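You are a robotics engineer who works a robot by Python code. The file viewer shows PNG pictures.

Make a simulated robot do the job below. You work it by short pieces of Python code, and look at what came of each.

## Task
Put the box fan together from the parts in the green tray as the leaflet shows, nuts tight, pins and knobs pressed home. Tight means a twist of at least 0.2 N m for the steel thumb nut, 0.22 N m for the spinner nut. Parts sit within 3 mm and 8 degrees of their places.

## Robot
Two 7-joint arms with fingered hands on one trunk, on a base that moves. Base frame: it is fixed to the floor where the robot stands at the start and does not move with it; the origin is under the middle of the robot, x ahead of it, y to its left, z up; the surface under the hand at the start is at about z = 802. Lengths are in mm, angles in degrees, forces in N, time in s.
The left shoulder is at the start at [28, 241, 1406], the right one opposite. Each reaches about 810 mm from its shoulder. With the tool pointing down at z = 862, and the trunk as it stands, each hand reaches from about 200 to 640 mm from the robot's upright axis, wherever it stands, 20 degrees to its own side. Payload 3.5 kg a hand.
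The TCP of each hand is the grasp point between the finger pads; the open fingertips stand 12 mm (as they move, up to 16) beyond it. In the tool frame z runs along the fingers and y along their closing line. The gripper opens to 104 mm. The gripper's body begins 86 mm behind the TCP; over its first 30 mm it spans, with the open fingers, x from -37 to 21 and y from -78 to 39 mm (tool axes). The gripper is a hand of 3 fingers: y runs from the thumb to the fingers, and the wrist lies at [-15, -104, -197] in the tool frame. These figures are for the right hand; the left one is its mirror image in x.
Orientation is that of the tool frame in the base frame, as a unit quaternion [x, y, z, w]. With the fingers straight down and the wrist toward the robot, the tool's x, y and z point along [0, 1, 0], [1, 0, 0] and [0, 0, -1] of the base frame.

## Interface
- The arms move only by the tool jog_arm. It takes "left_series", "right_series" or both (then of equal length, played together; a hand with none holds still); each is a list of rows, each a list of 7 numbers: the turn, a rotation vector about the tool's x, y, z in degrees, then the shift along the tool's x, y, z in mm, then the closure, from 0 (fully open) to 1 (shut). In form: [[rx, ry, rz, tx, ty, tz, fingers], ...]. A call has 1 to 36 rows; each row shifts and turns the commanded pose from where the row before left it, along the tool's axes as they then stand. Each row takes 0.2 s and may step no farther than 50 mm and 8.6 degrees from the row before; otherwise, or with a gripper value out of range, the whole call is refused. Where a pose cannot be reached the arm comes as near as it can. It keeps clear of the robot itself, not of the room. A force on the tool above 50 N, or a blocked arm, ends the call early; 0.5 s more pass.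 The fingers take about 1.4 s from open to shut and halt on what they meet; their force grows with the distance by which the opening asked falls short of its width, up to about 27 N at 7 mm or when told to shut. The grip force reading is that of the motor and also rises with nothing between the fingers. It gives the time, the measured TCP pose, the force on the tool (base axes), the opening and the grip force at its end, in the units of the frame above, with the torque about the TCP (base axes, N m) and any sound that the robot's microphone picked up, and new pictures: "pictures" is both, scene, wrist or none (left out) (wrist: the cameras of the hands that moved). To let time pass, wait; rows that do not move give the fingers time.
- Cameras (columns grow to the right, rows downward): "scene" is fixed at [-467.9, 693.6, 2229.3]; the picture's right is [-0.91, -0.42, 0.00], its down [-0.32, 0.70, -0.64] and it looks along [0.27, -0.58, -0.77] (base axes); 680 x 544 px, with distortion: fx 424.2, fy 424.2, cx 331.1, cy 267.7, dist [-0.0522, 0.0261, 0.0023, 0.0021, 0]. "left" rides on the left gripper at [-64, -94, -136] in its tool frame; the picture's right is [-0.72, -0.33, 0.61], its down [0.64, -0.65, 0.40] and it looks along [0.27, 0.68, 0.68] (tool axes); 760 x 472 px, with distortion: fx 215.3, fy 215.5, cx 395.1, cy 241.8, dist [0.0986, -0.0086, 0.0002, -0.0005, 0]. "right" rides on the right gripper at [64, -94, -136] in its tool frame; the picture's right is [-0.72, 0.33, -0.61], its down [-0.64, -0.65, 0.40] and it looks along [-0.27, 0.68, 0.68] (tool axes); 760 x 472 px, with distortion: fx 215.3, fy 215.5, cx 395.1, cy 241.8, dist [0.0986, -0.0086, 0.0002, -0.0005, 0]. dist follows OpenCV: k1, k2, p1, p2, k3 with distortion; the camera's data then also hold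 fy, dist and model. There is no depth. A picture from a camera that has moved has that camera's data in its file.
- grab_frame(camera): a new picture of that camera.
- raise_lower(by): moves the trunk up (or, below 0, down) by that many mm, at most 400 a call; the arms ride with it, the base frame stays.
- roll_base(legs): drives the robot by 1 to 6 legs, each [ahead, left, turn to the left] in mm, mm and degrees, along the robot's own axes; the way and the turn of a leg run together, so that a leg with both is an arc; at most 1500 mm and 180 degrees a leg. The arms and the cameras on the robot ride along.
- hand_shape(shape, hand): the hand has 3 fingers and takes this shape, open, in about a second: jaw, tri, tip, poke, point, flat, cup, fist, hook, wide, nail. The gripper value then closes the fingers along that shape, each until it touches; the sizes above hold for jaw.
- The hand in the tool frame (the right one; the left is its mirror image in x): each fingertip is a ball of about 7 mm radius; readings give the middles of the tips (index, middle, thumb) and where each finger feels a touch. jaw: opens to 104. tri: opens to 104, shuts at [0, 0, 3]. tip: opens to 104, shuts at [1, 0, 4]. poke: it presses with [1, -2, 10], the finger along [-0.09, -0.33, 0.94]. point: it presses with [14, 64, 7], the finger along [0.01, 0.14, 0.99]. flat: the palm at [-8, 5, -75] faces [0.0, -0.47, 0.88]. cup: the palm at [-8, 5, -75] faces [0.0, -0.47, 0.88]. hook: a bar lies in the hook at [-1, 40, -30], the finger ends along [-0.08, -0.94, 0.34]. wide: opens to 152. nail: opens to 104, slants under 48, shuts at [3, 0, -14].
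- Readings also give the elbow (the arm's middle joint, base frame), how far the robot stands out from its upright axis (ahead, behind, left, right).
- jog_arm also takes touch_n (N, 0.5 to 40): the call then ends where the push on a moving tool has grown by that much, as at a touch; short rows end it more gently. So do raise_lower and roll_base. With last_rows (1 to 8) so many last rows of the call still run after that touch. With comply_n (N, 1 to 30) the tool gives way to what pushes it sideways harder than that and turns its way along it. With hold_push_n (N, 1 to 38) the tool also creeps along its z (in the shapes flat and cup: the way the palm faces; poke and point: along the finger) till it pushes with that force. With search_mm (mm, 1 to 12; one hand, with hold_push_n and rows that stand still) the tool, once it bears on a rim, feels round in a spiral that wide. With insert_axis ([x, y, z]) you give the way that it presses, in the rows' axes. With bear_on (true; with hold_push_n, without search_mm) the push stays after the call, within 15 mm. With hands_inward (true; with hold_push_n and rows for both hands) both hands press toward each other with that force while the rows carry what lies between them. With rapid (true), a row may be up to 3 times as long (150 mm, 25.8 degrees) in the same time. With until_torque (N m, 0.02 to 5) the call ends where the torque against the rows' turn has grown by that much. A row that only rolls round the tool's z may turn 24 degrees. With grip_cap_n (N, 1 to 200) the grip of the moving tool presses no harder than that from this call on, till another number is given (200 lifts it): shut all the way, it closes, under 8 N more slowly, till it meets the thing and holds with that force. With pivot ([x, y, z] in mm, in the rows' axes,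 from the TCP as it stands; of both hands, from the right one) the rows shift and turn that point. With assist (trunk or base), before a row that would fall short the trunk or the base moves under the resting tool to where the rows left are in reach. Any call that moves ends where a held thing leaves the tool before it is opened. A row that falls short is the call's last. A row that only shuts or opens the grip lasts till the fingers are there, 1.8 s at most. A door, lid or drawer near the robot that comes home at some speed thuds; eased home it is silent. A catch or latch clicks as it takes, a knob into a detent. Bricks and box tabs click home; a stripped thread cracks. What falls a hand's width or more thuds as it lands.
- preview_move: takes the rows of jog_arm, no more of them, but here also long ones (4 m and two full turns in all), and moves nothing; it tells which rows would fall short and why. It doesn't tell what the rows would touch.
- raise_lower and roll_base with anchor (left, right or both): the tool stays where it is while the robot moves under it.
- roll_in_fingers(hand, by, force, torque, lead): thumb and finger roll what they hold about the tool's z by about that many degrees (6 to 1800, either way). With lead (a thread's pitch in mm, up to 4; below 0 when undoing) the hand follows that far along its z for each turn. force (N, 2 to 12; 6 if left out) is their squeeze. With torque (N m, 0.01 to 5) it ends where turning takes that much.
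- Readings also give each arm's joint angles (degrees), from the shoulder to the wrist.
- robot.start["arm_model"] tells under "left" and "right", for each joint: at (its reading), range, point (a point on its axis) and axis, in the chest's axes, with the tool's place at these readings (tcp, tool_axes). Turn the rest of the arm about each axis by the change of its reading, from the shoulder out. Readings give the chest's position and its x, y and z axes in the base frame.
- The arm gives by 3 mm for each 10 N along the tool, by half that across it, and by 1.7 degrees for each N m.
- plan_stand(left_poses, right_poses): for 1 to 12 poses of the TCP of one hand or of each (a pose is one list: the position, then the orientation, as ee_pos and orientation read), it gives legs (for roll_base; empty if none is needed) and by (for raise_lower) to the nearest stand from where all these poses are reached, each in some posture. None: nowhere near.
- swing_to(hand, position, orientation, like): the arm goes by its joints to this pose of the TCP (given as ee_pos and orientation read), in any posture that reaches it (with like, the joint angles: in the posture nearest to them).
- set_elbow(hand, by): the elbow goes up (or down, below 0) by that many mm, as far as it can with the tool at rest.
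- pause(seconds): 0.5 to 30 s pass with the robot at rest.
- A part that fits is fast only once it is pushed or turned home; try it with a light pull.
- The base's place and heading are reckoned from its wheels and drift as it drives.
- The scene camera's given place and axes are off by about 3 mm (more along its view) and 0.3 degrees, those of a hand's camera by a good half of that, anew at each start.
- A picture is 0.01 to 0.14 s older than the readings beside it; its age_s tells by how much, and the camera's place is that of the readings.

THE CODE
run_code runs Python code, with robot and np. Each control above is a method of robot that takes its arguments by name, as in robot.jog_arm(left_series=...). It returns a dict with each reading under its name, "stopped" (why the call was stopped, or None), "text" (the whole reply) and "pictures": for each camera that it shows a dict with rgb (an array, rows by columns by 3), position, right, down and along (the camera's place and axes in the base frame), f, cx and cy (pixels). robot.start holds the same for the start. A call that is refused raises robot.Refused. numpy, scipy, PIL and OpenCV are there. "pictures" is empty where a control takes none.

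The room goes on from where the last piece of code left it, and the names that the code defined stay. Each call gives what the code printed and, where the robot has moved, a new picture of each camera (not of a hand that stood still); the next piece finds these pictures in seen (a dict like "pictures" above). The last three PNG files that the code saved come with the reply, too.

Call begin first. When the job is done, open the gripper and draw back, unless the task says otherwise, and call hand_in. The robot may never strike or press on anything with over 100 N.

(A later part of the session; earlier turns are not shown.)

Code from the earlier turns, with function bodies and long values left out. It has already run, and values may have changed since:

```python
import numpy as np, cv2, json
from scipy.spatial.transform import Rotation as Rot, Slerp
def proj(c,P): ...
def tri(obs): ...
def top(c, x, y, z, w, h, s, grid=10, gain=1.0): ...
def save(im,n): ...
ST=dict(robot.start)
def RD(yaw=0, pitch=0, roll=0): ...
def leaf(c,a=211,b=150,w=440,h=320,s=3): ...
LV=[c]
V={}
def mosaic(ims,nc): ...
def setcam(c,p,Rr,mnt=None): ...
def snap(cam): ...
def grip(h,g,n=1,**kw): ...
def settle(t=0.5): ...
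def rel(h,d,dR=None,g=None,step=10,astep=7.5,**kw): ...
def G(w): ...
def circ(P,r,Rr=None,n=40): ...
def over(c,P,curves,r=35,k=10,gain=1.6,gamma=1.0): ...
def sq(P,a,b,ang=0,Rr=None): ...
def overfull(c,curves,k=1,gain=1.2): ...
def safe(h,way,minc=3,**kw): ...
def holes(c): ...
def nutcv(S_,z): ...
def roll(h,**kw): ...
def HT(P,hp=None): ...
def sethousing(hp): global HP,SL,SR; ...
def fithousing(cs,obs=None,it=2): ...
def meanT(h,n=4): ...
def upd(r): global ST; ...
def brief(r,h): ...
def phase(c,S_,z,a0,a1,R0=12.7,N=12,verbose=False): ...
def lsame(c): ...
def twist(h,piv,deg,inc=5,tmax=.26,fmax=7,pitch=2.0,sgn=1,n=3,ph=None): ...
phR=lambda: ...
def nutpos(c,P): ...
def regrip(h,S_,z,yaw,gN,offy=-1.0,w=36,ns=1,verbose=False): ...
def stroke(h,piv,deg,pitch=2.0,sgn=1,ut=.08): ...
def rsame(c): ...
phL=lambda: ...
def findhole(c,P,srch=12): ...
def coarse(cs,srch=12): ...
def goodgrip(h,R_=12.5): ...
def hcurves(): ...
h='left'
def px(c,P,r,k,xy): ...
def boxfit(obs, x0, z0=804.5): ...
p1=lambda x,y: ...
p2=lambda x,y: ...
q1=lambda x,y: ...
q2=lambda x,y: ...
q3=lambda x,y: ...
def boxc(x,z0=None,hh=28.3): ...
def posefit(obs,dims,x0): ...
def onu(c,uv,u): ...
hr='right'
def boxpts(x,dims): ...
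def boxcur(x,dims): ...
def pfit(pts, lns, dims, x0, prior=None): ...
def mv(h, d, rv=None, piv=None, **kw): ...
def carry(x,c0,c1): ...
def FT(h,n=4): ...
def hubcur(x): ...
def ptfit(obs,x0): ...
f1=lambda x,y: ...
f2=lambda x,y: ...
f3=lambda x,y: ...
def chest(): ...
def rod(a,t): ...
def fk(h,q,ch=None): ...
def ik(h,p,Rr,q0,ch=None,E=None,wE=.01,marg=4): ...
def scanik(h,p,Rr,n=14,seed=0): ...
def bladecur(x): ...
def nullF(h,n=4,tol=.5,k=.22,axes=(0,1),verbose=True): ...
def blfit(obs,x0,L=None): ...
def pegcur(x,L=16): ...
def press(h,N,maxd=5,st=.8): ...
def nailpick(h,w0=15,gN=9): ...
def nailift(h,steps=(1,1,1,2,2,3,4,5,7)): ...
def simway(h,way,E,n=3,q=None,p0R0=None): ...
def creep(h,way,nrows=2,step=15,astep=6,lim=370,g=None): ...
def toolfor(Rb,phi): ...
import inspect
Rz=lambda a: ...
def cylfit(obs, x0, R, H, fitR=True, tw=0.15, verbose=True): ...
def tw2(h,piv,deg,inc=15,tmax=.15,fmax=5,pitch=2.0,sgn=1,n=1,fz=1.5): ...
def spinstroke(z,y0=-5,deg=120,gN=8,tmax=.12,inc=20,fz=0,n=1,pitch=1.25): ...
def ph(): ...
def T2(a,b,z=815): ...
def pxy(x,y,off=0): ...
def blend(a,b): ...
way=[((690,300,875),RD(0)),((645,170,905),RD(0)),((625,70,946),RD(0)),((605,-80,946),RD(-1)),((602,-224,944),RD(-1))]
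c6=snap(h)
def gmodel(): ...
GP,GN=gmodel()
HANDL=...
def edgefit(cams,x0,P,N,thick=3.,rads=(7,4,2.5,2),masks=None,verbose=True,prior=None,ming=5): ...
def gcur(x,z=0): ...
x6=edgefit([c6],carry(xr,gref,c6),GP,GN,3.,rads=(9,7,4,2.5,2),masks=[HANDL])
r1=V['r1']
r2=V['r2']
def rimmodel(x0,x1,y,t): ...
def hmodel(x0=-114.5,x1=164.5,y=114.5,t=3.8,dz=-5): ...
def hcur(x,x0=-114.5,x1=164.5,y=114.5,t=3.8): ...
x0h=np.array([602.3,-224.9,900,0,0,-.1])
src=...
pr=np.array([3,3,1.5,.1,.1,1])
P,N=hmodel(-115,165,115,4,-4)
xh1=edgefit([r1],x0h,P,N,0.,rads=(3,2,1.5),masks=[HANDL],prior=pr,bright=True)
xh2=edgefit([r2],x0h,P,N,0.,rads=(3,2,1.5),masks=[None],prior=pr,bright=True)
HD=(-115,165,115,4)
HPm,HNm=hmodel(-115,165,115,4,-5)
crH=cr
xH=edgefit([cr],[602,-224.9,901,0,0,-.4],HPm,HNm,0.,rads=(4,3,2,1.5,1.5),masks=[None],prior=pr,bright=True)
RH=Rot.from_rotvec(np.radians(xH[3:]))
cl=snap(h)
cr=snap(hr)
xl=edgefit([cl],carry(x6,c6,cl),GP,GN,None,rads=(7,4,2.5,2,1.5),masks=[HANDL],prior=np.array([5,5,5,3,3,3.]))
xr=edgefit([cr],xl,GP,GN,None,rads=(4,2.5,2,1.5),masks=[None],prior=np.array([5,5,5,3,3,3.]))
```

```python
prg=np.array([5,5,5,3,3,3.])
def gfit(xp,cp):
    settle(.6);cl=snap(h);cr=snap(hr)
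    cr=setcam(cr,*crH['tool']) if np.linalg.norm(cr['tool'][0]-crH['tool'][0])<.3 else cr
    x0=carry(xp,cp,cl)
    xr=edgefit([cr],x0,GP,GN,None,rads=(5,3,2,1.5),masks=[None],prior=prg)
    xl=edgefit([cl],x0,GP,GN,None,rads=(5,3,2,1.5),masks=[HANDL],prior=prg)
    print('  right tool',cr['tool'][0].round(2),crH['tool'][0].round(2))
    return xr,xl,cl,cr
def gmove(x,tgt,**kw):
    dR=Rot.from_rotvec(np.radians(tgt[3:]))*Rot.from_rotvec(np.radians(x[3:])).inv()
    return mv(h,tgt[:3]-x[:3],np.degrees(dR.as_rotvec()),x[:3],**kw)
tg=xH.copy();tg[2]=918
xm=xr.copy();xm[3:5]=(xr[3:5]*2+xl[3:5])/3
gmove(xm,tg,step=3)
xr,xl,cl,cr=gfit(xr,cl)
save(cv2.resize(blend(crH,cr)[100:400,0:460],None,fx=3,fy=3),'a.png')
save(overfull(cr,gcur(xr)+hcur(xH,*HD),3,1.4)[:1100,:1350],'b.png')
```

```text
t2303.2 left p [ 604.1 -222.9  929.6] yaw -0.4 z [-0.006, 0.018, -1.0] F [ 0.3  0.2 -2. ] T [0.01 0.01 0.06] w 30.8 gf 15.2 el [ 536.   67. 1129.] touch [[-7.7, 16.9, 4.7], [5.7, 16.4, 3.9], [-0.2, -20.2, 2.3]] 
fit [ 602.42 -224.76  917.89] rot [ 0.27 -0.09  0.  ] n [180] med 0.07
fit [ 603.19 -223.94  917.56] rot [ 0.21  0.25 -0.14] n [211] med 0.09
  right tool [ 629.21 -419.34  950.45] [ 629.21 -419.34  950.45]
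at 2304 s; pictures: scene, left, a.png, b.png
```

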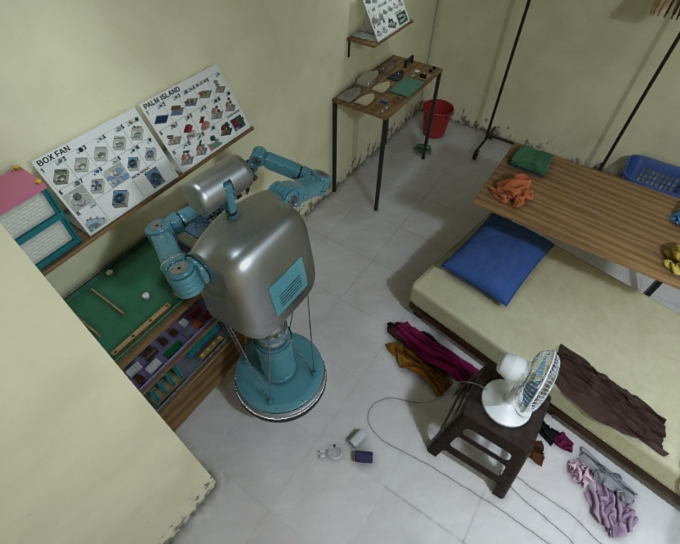

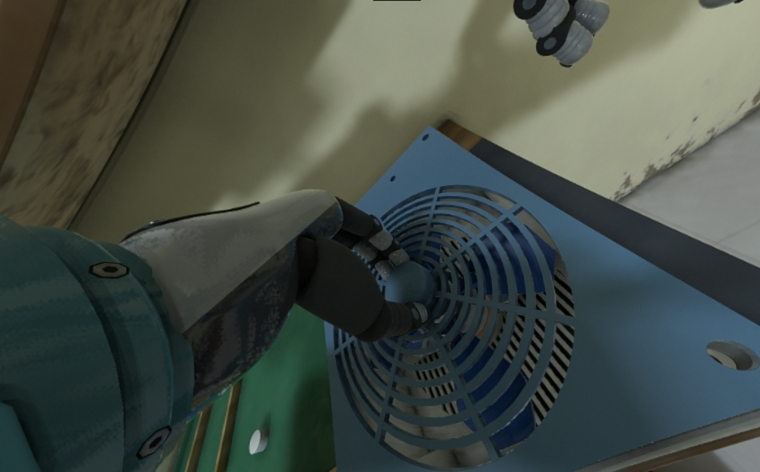

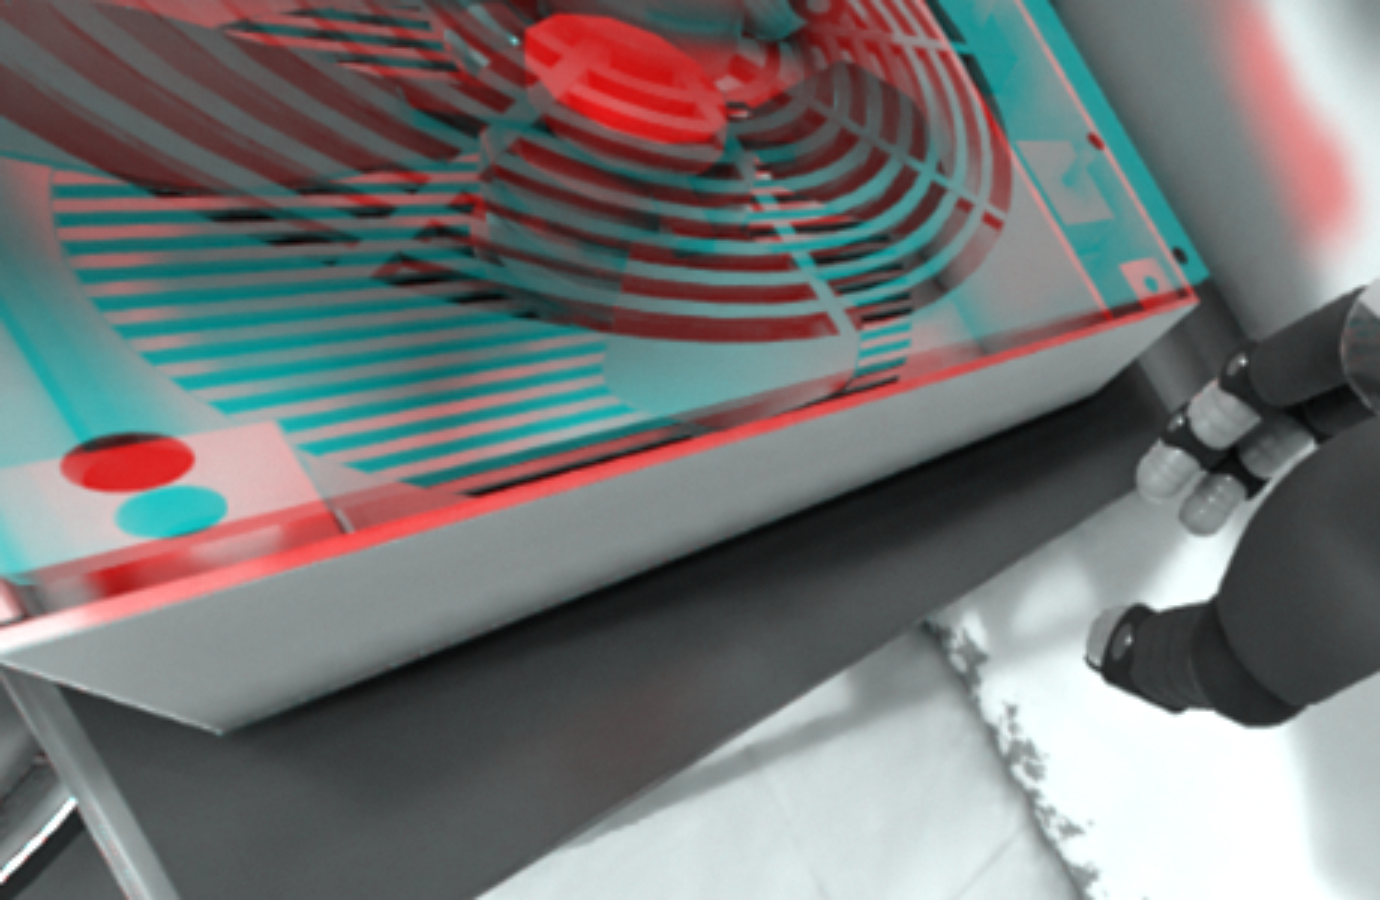

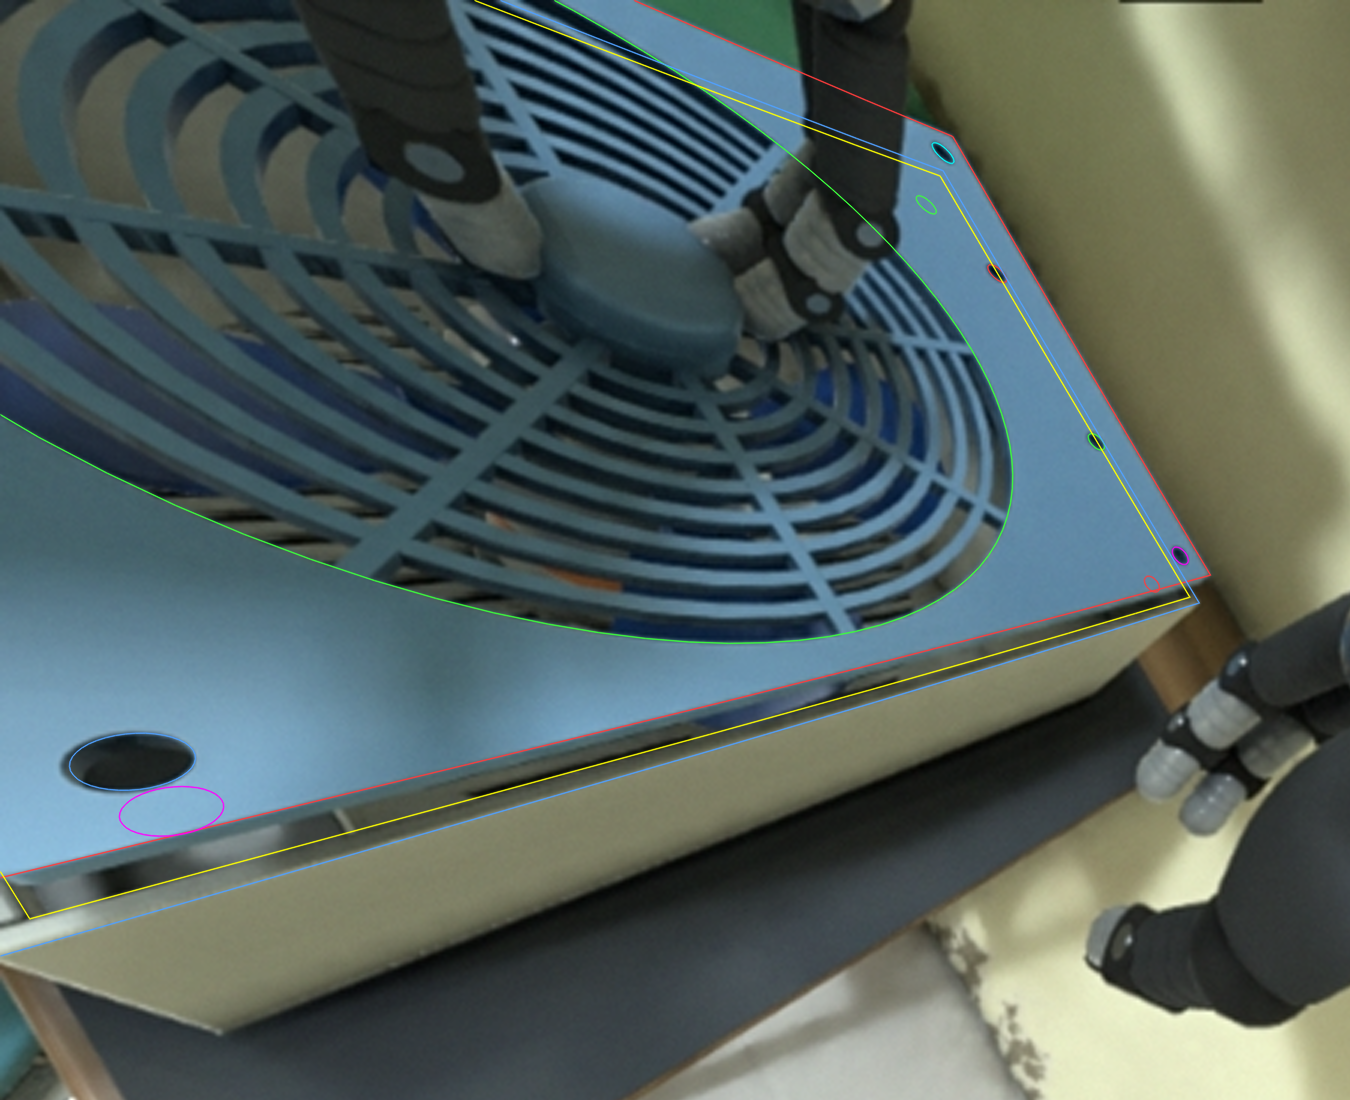

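```python
def gstep(dz,tg_xy,gain=.7):
    global xr,xl,cl,cr
    d=np.r_[(np.array(tg_xy[:2])-xr[:2])*gain,-dz];dy=(tg_xy[2]-xr[5])*gain
    mv(h,d,[0,0,dy] if abs(dy)>.06 else None,xr[:3],step=1,quiet=True)
    xr,xl,cl,cr=gfit(xr,cl);F,T=meanT(h,2);print('   F',F.round(2),'T',T.round(3),ST['left_grip_width']);return F,T
tgt=(601.8,-224.8,-.1)
for i in range(4):
    F,T=gstep(2.5,tgt)
    if F[2]>-.7 or np.hypot(F[0],F[1])>1.5 or abs(xr[4])>.8: break
save(mosaic([over(cr,xH[:3]+RH.apply([138,s,8]),[],16,20,1.6) for s in (40,-40)],2),'b.png')
```

```text
fit [ 602.48 -224.9   915.77] rot [ 0.26 -0.05  0.02] n [183] med 0.08
fit [ 603.57 -224.27  916.54] rot [ 0.29  0.25 -0.28] n [209] med 0.16
  right tool [ 629.21 -419.34  950.45] [ 629.21 -419.34  950.45]
   F [ 0.    0.08 -1.6 ] T [-0.    0.03 -0.01] 30.8
fit [ 601.62 -224.9   913.23] rot [0.72 0.22 0.38] n [185] med 0.09
fit [ 603.64 -225.52  913.96] rot [ 0.82  0.63 -0.41] n [203] med 0.29
  right tool [ 629.21 -419.34  950.45] [ 629.21 -419.34  950.45]
   F [-0.13 -0.15 -1.44] T [ 0.02  0.01 -0.03] 30.8
fit [ 601.76 -224.85  910.84] rot [ 0.74  0.26 -0.01] n [189] med 0.09
fit [ 603.02 -225.46  912.1 ] rot [ 0.62  1.06 -0.68] n [201] med 0.17
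  right tool [ 629.21 -419.34  950.45] [ 629.21 -419.34  950.45]
   F [-0.26 -0.4  -1.44] T [ 0.02  0.05 -0.01] 30.8
fit [ 601.38 -224.25  908.38] rot [0.75 0.39 0.03] n [189] med 0.09
fit [ 602.69 -226.05  910.33] rot [ 0.57  1.57 -0.85] n [188] med 0.15
  right tool [ 629.21 -419.34  950.45] [ 629.21 -419.34  950.45]
   F [ 0.06  0.06 -1.46] T [-0.01  0.04  0.01] 30.8
at 2314 s; pictures: scene, left, b.png
```

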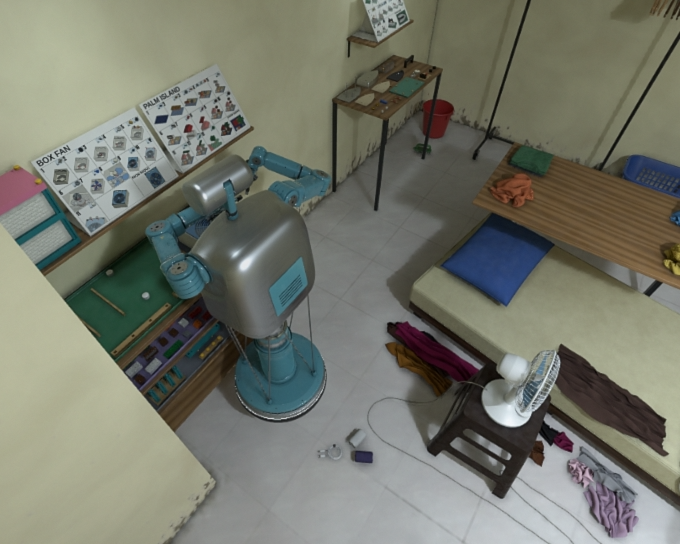

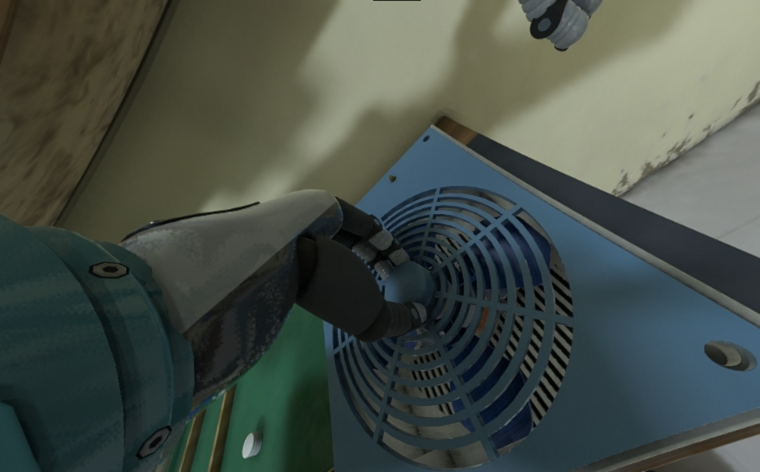

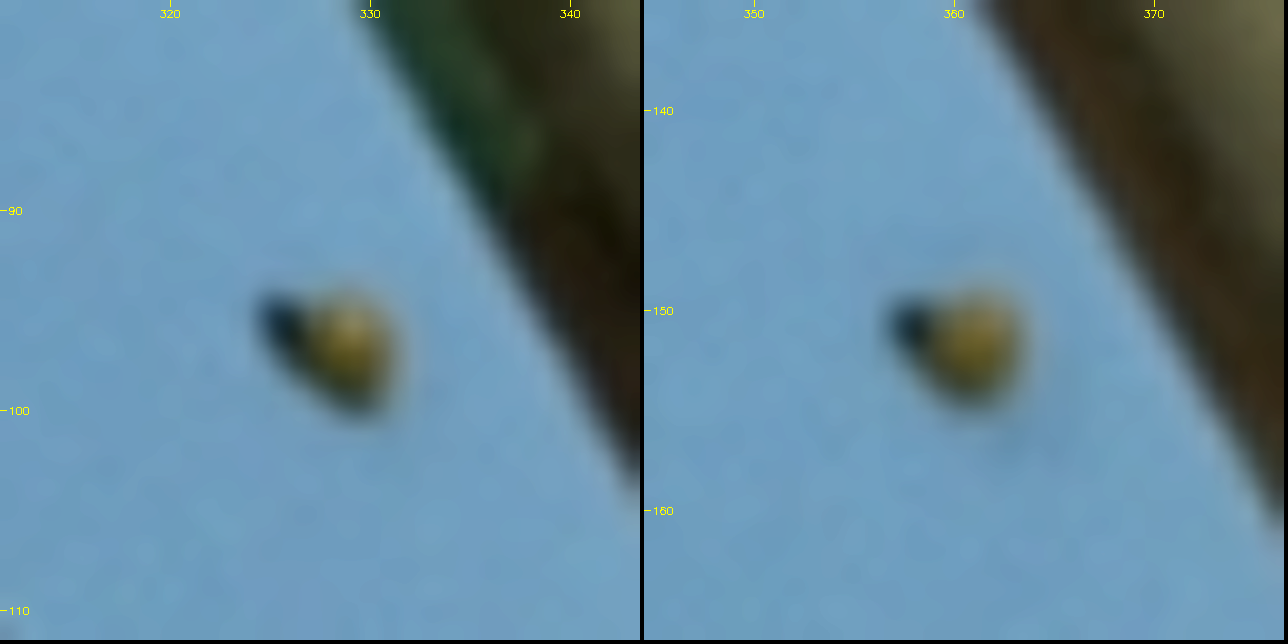

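```python
mv(h,[0,0,0],[-.6,-.3,0],xr[:3],quiet=True)
tgt=(601.5,-224.9,-.14)
for i in range(6):
    F,T=gstep(1.8,tgt)
    if F[2]>-.3 or np.hypot(F[0],F[1])>1.8 or np.abs(xr[3:5]).max()>1.2: break
save(overfull(cr,[],3,1.4)[:1100,:1350],'b.png')
```

```text
fit [ 601.46 -224.76  906.66] rot [ 0.2  -0.08 -0.49] n [194] med 0.10
fit [ 603.12 -225.61  908.84] rot [-0.41  1.32 -0.73] n [195] med 0.17
  right tool [ 629.21 -419.34  950.45] [ 629.21 -419.34  950.45]
   F [ 0.12  0.07 -1.74] T [-0.    0.01  0.  ] 30.7
fit [ 602.06 -224.89  904.67] rot [-0.06 -0.42 -0.72] n [195] med 0.24
fit [ 602.18 -225.57  906.16] rot [ 0.14  0.19 -1.27] n [205] med 0.50
  right tool [ 629.21 -419.34  950.45] [ 629.21 -419.34  950.45]
   F [ 0.04 -0.07 -1.25] T [-0.01  0.06  0.04] 30.3
fit [ 601.96 -225.1   903.56] rot [ 0.28 -0.8  -0.68] n [194] med 0.33
fit [ 602.93 -224.84  904.73] rot [ 0.87 -0.34 -1.29] n [199] med 0.57
  right tool [ 629.21 -419.34  950.45] [ 629.21 -419.34  950.45]
   F [ 0.13  0.27 -1.58] T [-0.01  0.03 -0.04] 30.7
fit [ 601.54 -224.89  902.22] rot [ 0.18 -1.41 -0.54] n [196] med 0.35
fit [ 601.57 -225.3   904.77] rot [ 0.58 -0.15 -0.29] n [211] med 0.15
  right tool [ 629.21 -419.34  950.45] [ 629.21 -419.34  950.45]
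   F [ 0.03 -0.16 -0.27] T [ 0.01 -0.   -0.07] 30.7
at 2324 s; pictures: scene, left, b.png
```

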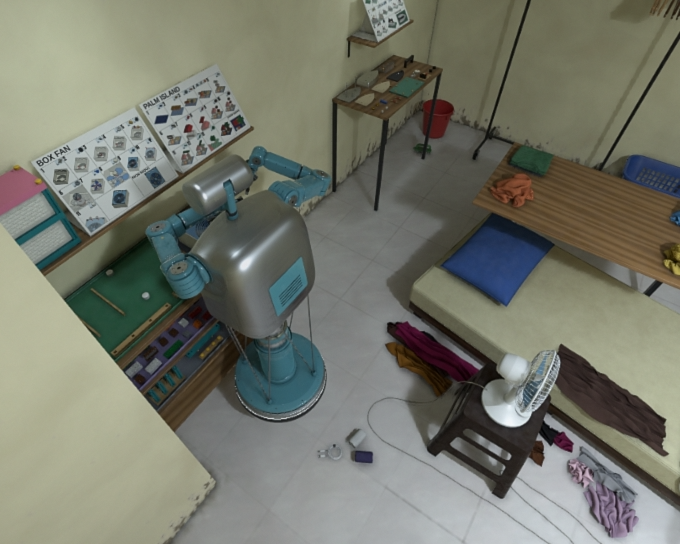

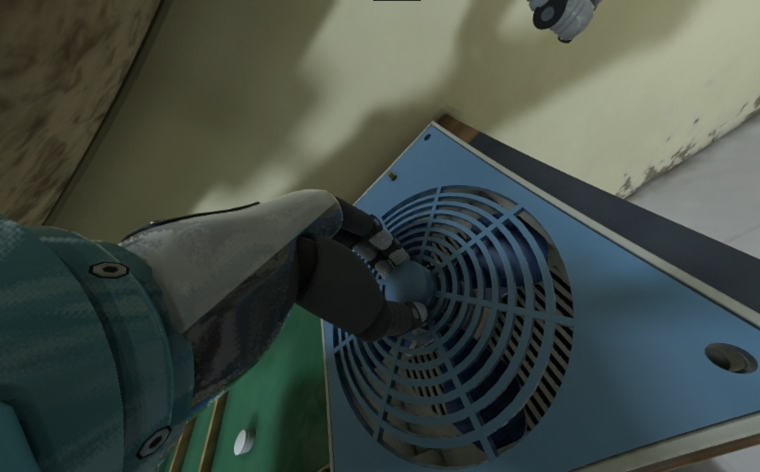

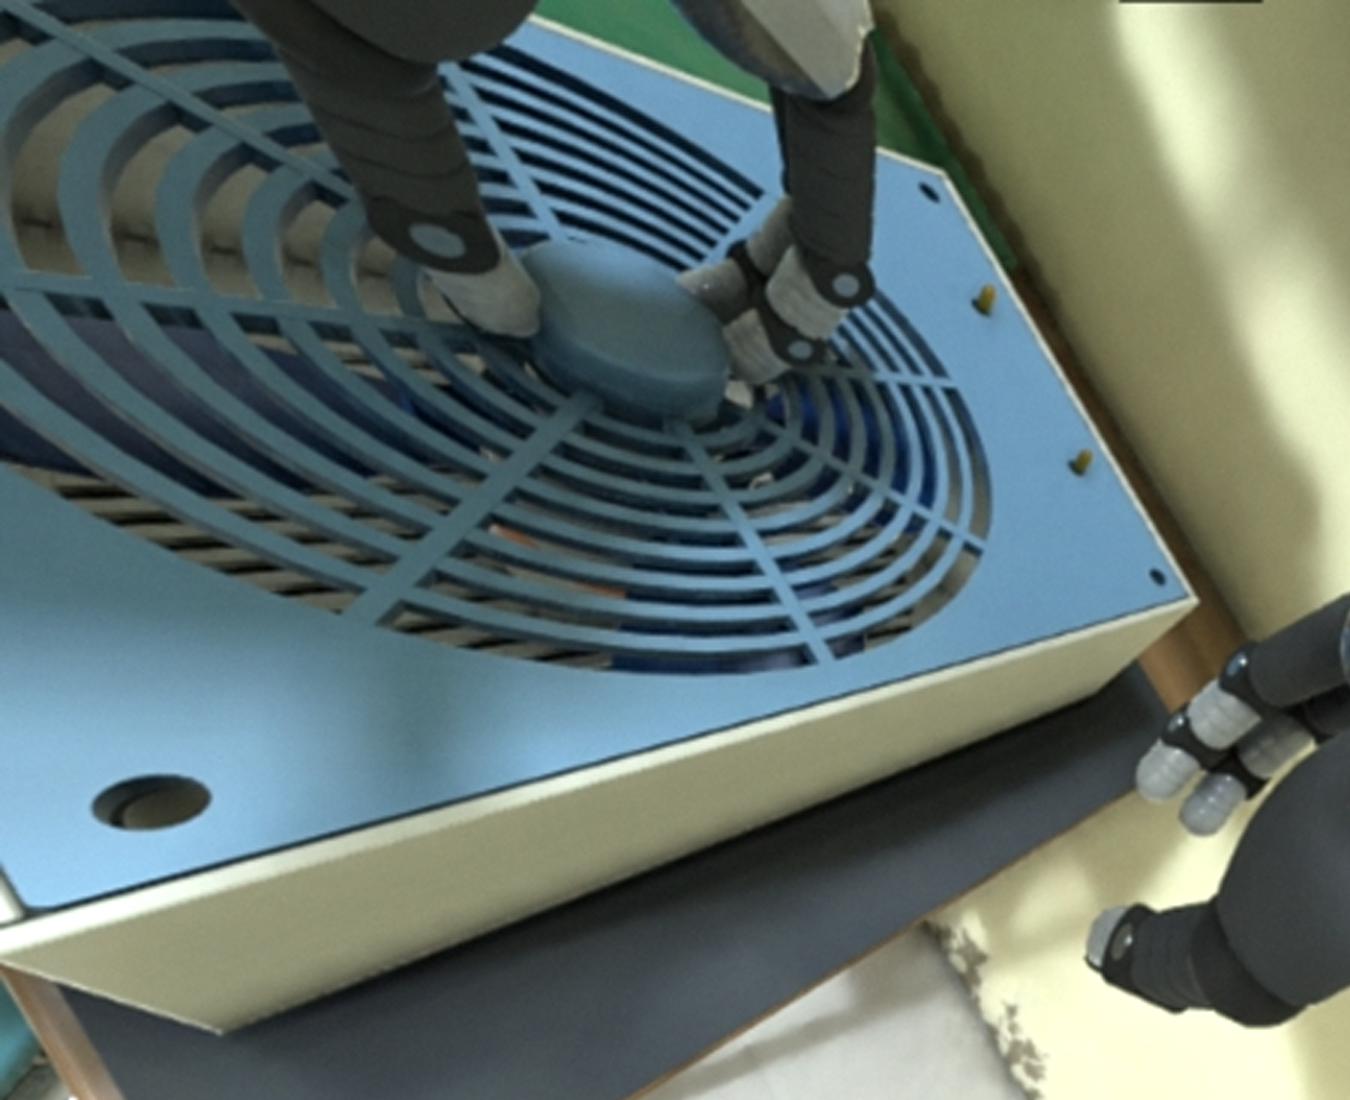

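```python
inn=(np.abs(GP[:,1])<109)&(GP[:,0]>-109)&(GP[:,0]<159)
GPo,GNo=GP.copy(),GN.copy();GP,GN=GP[inn],GN[inn]
xr=edgefit([cr],[601.5,-224.9,902,0,-.3,-.2],GP,GN,None,rads=(4,3,2,1.5),masks=[None],prior=prg)
xl=edgefit([cl],xl,GP,GN,None,rads=(4,3,2,1.5),masks=[HANDL],prior=prg)
save(overfull(cr,gcur(xr),3,1.4)[:1100,:1350],'b.png')
FT(h,2)
```

```text
fit [ 601.19 -224.88  901.42] rot [-0.08 -0.27 -0.21] n [119] med 0.12
fit [ 601.45 -224.59  901.69] rot [-0.09 -0.07 -0.29] n [74] med 0.10
F [-0.04 -0.31 -0.22] T [-0.    0.01 -0.05] p [ 602.4 -223.3  914.2] [[-7.9, 17.8, 3.8], [6.4, 16.4, 3.7], [-1.0, -20.3, 2.6]]
at 2325 s; pictures: scene, b.png
```

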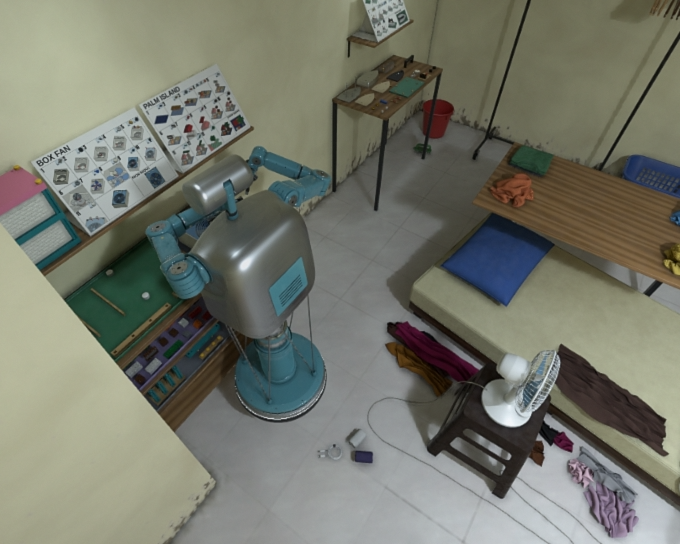

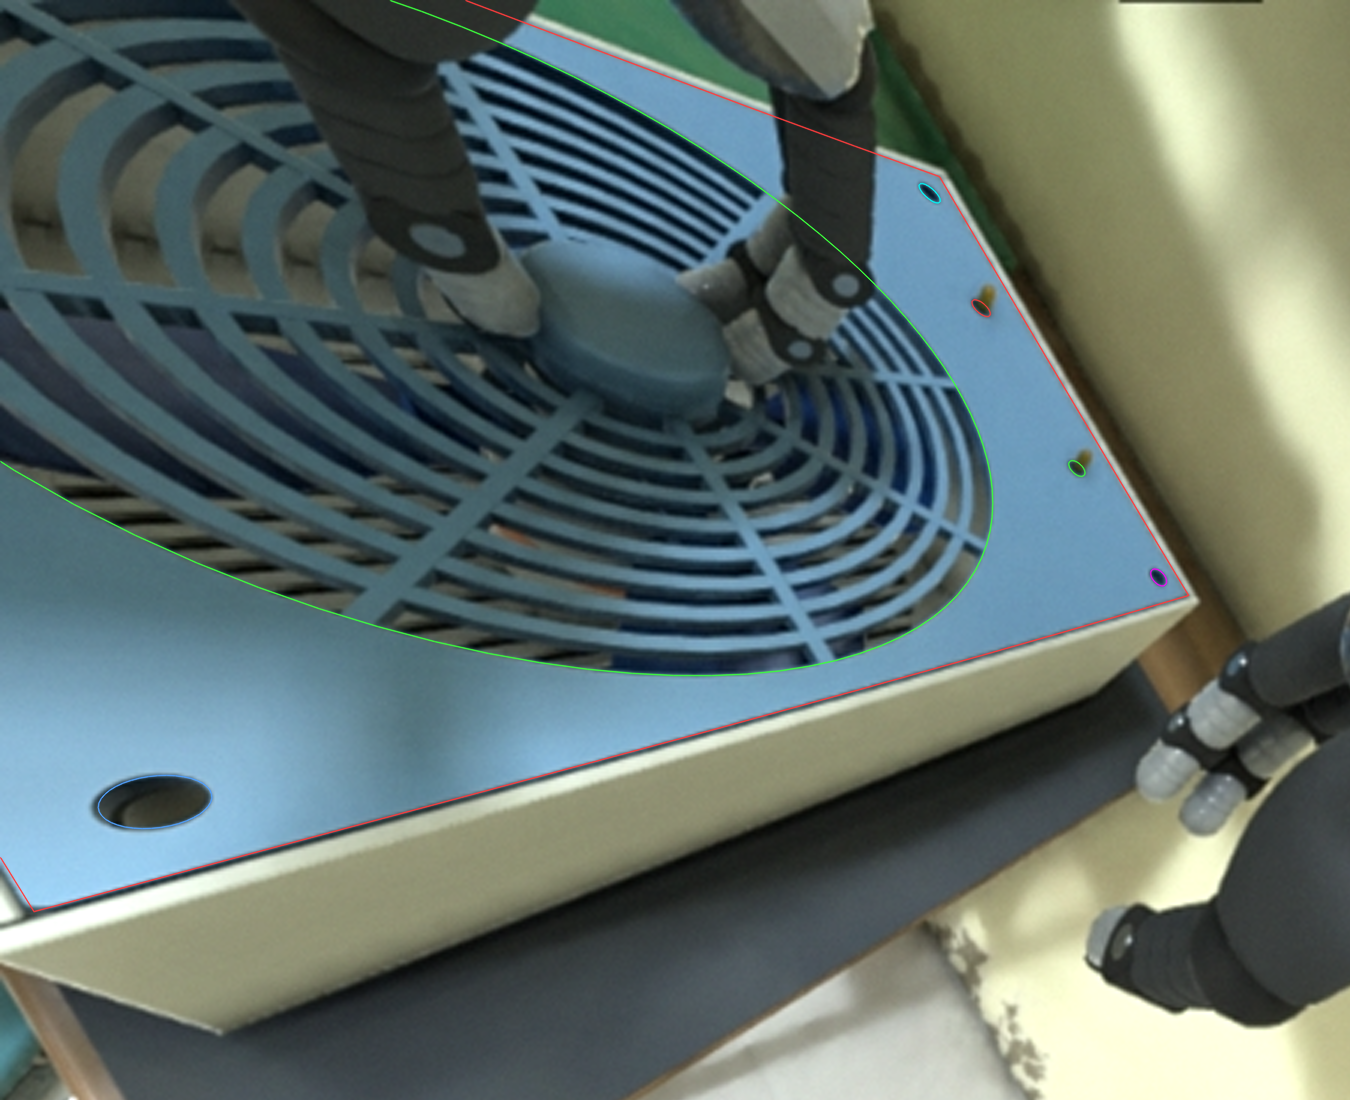

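```python
F=press(h,2.5,2.4,.6)
xr,xl,cl,cr=gfit(xr,cl)
grip(h,G(56),1,grip_cap_n=7)
rel(h,[0,0,32],step=6,quiet=True)
safe(h,[((600,-150,948),RD(-45))])
settle(.6);cl=snap(h);cr=snap(hr)
xr=edgefit([cr],xr,GP,GN,None,rads=(4,3,2,1.5),masks=[None],prior=prg)
xl=edgefit([cl],xr,GP,GN,None,rads=(5,3,2,1.5),masks=[HANDL],prior=prg)
Rg=Rot.from_rotvec(np.radians(xl[3:]))
ims=[top(cl,*(xl[:3]+Rg.apply([a,b,0])),40,40,9,10,1.4) for a,b in [(-98,98),(-98,-98),(148,-98),(138,-40)]]
Rg=Rot.from_rotvec(np.radians(xr[3:]))
ims+=[top(cr,*(xr[:3]+Rg.apply([a,b,0])),40,40,9,10,1.4) for a,b in [(-98,-98),(148,-98),(148,98),(138,40)]]
save(mosaic(ims,4),'a.png')
```

```text
z 914.2 F [ 0.   0.4 -0.4] w 30.7
   z 914.0 F [0.2 0.1 2.2] w 30.7
   z 914.0 F [ 0.4 -0.1  3.1] w 30.6
fit [ 601.31 -224.89  901.25] rot [-0.09 -0.29 -0.22] n [119] med 0.13
fit [ 601.46 -224.56  901.65] rot [-0.13 -0.07 -0.29] n [73] med 0.11
  right tool [ 629.21 -419.34  950.45] [ 629.21 -419.34  950.45]
t2330.8 left p [ 602.3 -223.2  914.1] yaw 0.2 z [0.001, 0.002, -1.0] F [0.  0.1 0.7] T [0.01 0.02 0.02] w 56.6 gf 0.1 el [ 532.   66. 1119.] touch [None, [13.3, 35.3, 12.4], None] 
t2334.1 left p [ 599.9 -151.4  947.2] yaw -45.3 z [0.008, 0.002, -1.0] F [-0.2 -0.1 -0.6] T [-0.03 -0.01 -0.03] w 55.8 gf 0.1 el [ 561.  211. 1148.]  
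fit [ 601.18 -224.84  901.43] rot [-0.07 -0.28 -0.23] n [120] med 0.10
fit [ 601.48 -225.29  900.98] rot [-0.14  0.04 -0.37] n [92] med 0.09
at 2335 s; pictures: scene, left, a.png
```

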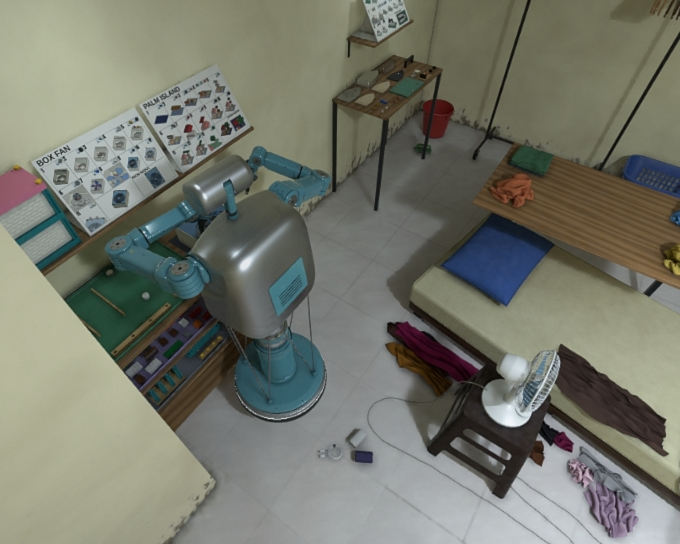

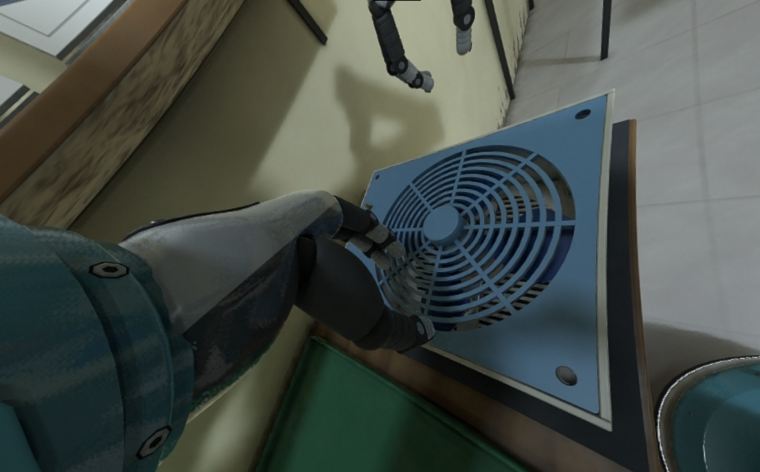

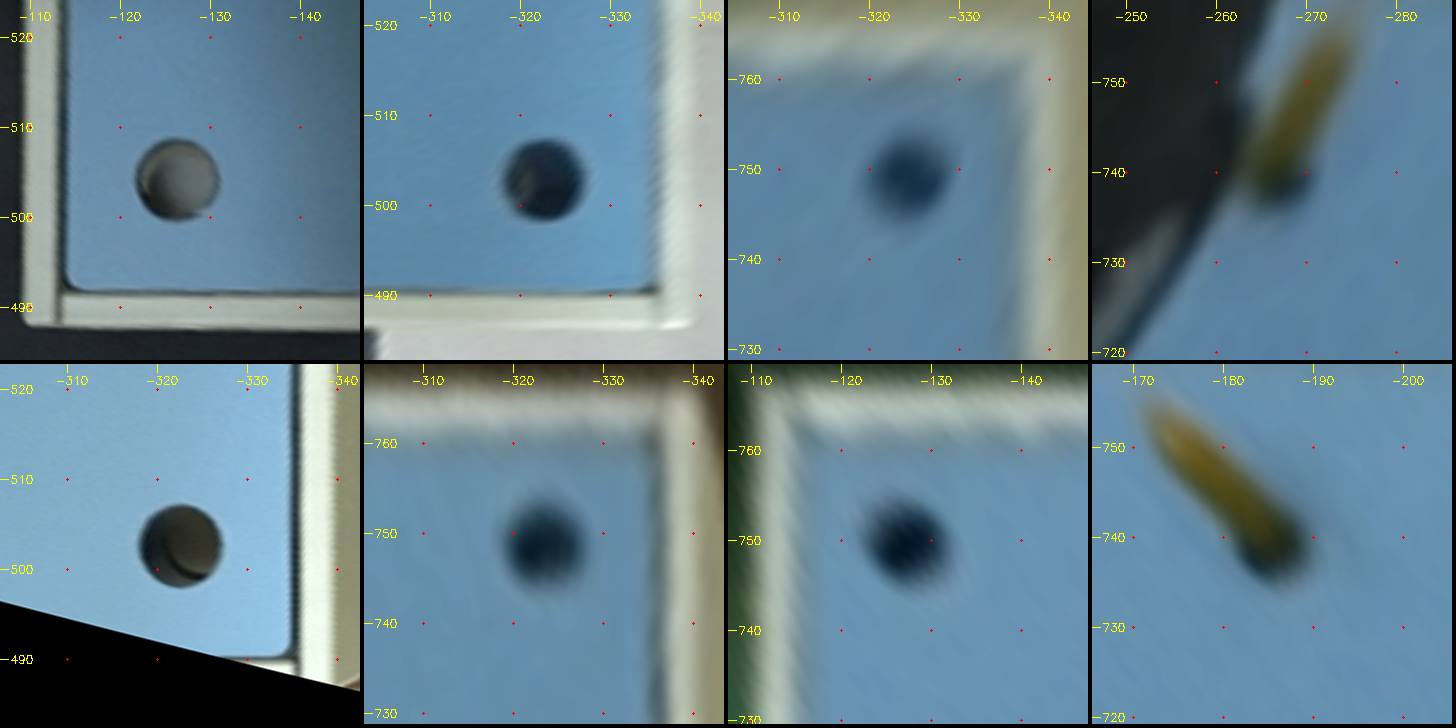

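```python
XG=np.r_[(xr[:3]+xl[:3])/2,0,0,-.28]
creep(h,[((600,-20,940),RD(-60)),((585,70,900),RD(-75))],4,18,6,365)
settle(.6);V['p1']=snap(h)
creep(h,[((570,130,875),RD(-90))],3,15,6,365)
settle(.6);V['p2']=snap(h)
save(mosaic([V['p1']['rgb'],V['p2']['rgb']],2),'a.png')
save(mosaic([top(V[k],537,45,830,190,70,7,10,1.8) for k in ('p1','p2')],1),'b.png')
```

```text
[600. -85. 945.] el [ 543.  287. 1148.] [ 90.  26. -91. 120.  55. -63.  49.]
   [601. -20. 941.] el [ 509.  352. 1154.] [ 91.  40. -93. 124.  64. -54.  31.]
   [590.  41. 915.] el [ 466.  401. 1150.] [ 89.  52. -95. 125.  75. -46.   6.]
   lowered [ 460.  404. 1119.]
   [585.  70. 902.] el [ 437.  421. 1117.] [ 76.  57. -83. 124.  80. -51. -11.]
   lowered [ 425.  411. 1081.]
Traceback (most recent call last):
  File "code285", line 2, in <module>
    creep(h,[((600,-20,940),RD(-60)),((585,70,900),RD(-75))],4,18,6,365)
    ~~~~~^^^^^^^^^^^^^^^^^^^^^^^^^^^^^^^^^^^^^^^^^^^^^^^^^^^^^^^^^^^^^^^
  File "code190", line 11, in creep
    if RT.apply(ST[h+'_elbow'])[1]>405: raise Exception('elbow')
                                        ^^^^^^^^^^^^^^^^^^^^^^^^
Exception: elbow
at 2341 s; pictures: scene, left
```

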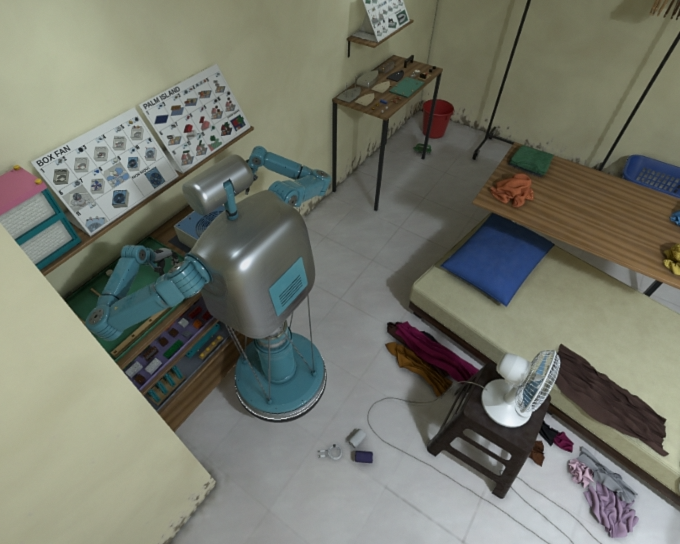

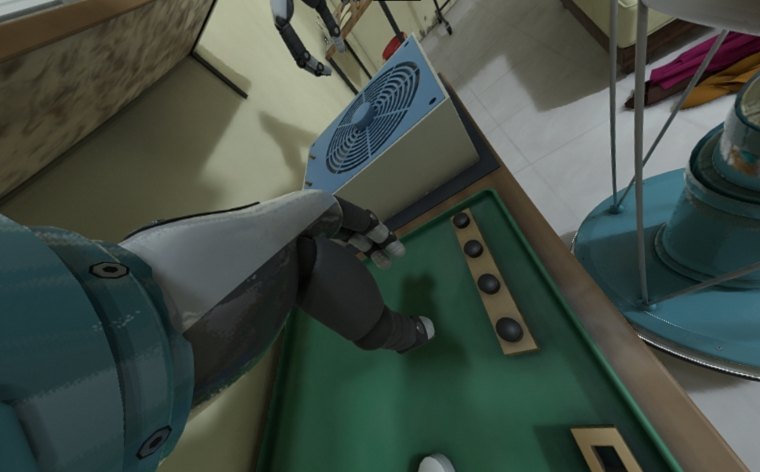

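```python
upd(robot.set_elbow(hand='left',by=-130));brief(ST,h)
settle(.6);V['p1']=snap(h)
creep(h,[((570,130,875),RD(-85))],3,15,6,365)
settle(.6);V['p2']=snap(h)
save(mosaic([V['p1']['rgb'],V['p2']['rgb']],2),'a.png')
save(mosaic([top(V[k],537,45,830,190,70,7,10,1.8) for k in ('p1','p2')],1),'b.png')
```

```text
t2342.5 left p [585.2  70.7 901.4] yaw -74.7 z [-0.002, 0.002, -1.0] F [ 0.1  0.  -0.1] T [-0.    0.02 -0.01] w 55.8 gf 0.1 el [385. 320. 950.]  
   [576. 107. 884.] el [364. 349. 954.] [ 26.  35. -18. 122.  70. -92. -36.]
   [570. 131. 874.] el [349. 360. 959.] [ 24.  38. -16. 120.  74. -92. -44.]
at 2346 s; pictures: scene, left, a.png, b.png
```

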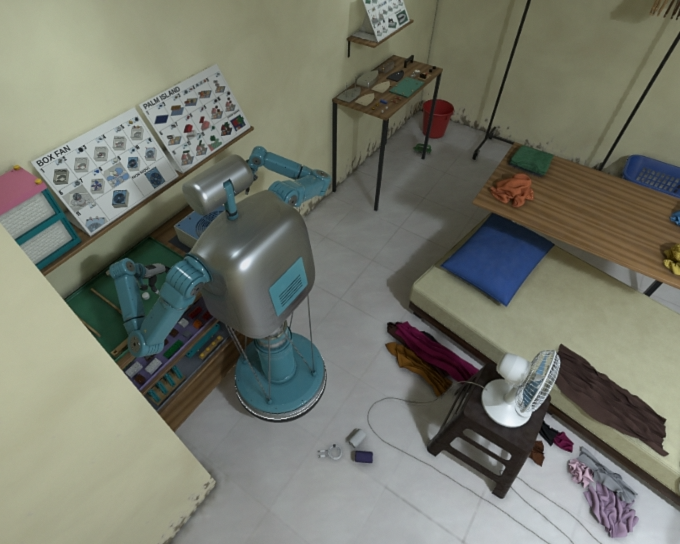

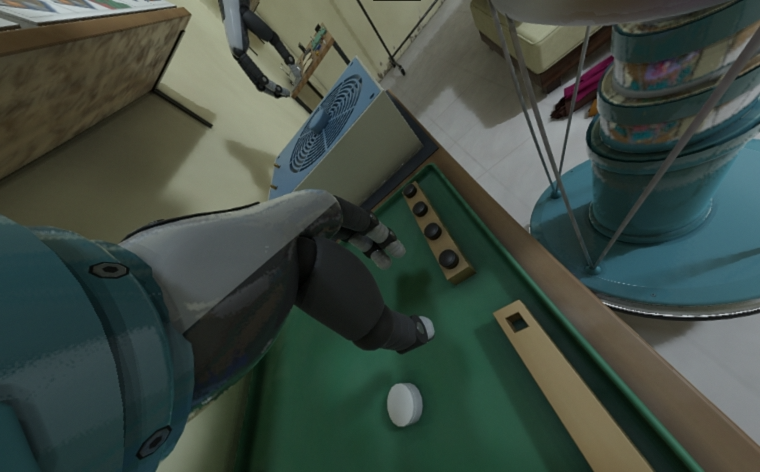

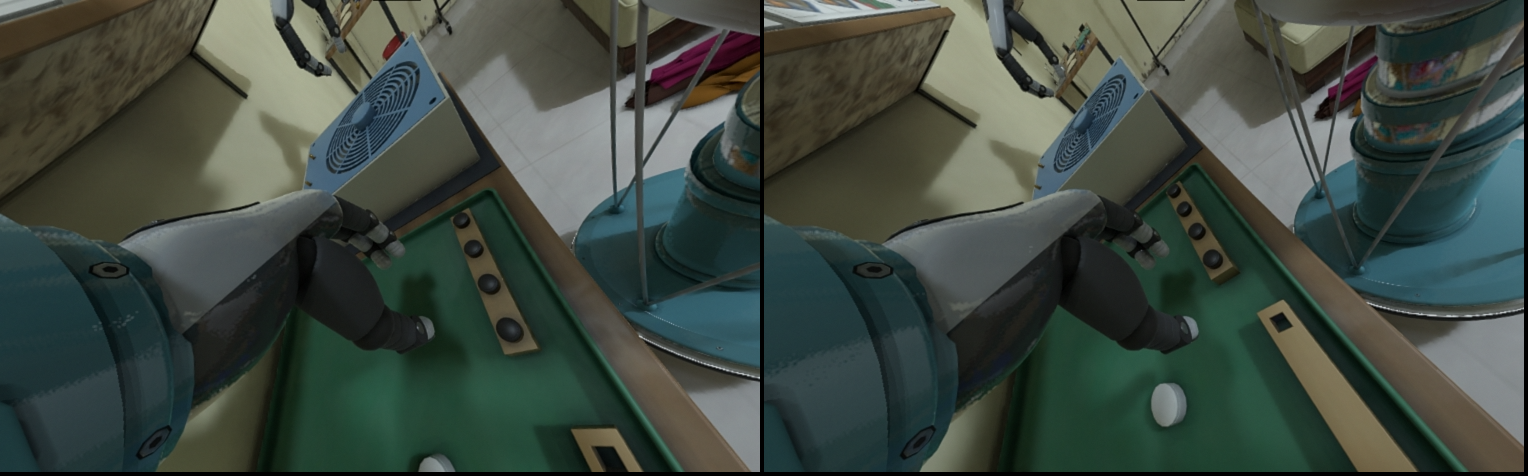

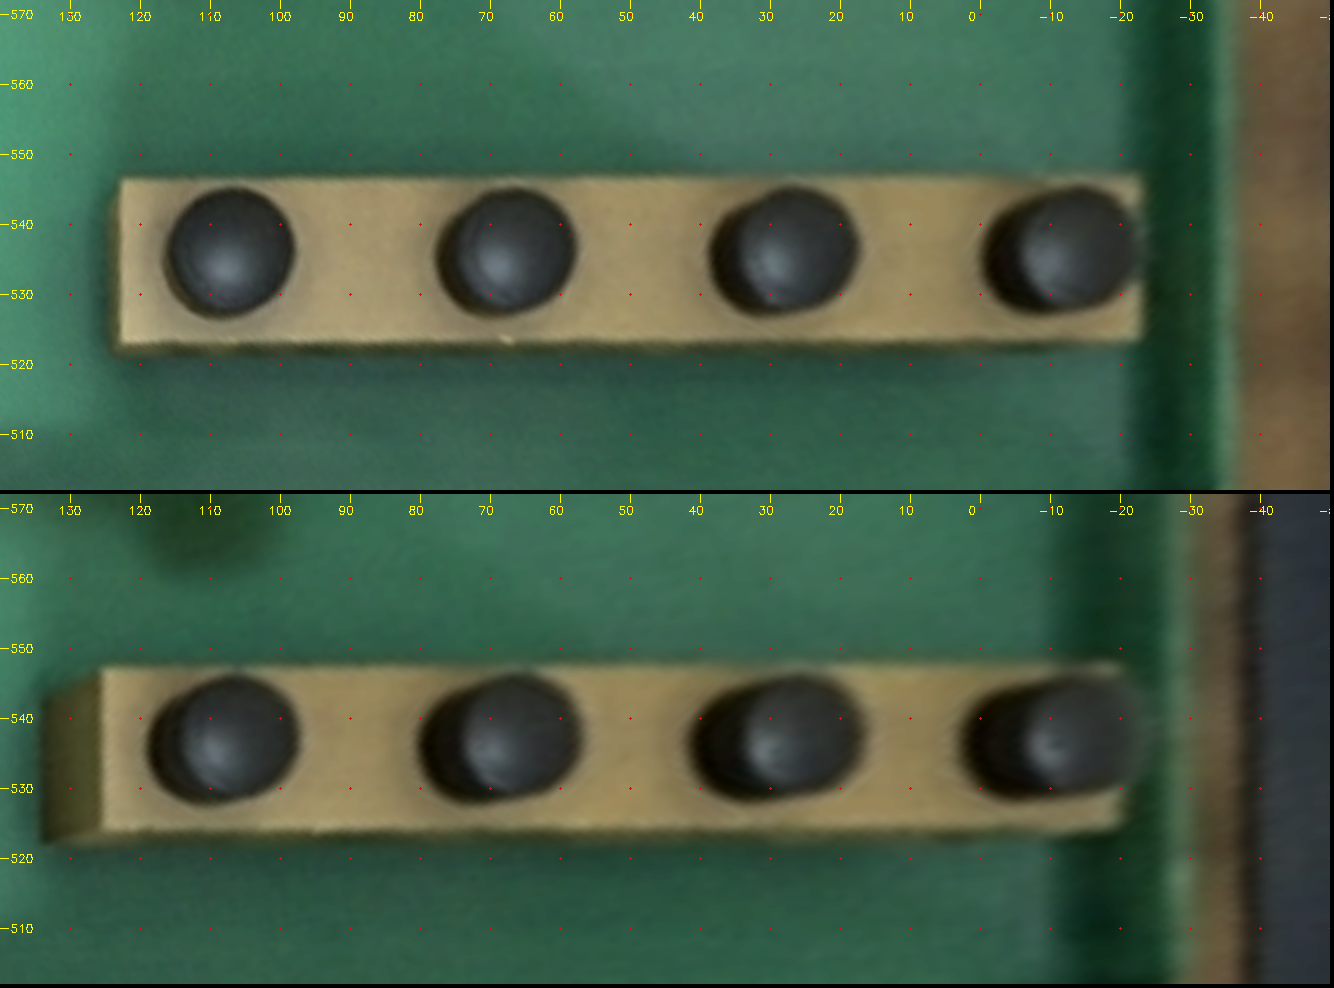

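```python
p1,p2=V['p1'],V['p2']
print(tri([(p1,proj(p1,[523,122.8,830])),(p2,proj(p2,[524,125.3,830]))]),tri([(p1,proj(p1,[546.8,-23,830])),(p2,proj(p2,[548,-20.3,830]))]))
ims=[over(p1,[536.5,107,828],[],22,14,2.5),over(p2,[536.5,107,828],[],22,14,2.5),over(p2,[536.5,27,828],[],22,14,2.5)]
ims+=[leaf(c,397,163,36,30,17) for c in (LV[0],LV[1],LV[4])]
save(mosaic(ims,3),'a.png')
save(mosaic([leaf(c,372,125,90,90,8) for c in (LV[0],LV[1])],2),'b.png')
```

```text
(array([524.28, 122.21, 824.12]), [0.9, 0.7]) (array([548.78, -27.38, 824.65]), [0.6, 0.5])
at 2346 s; pictures: a.png, b.png
```

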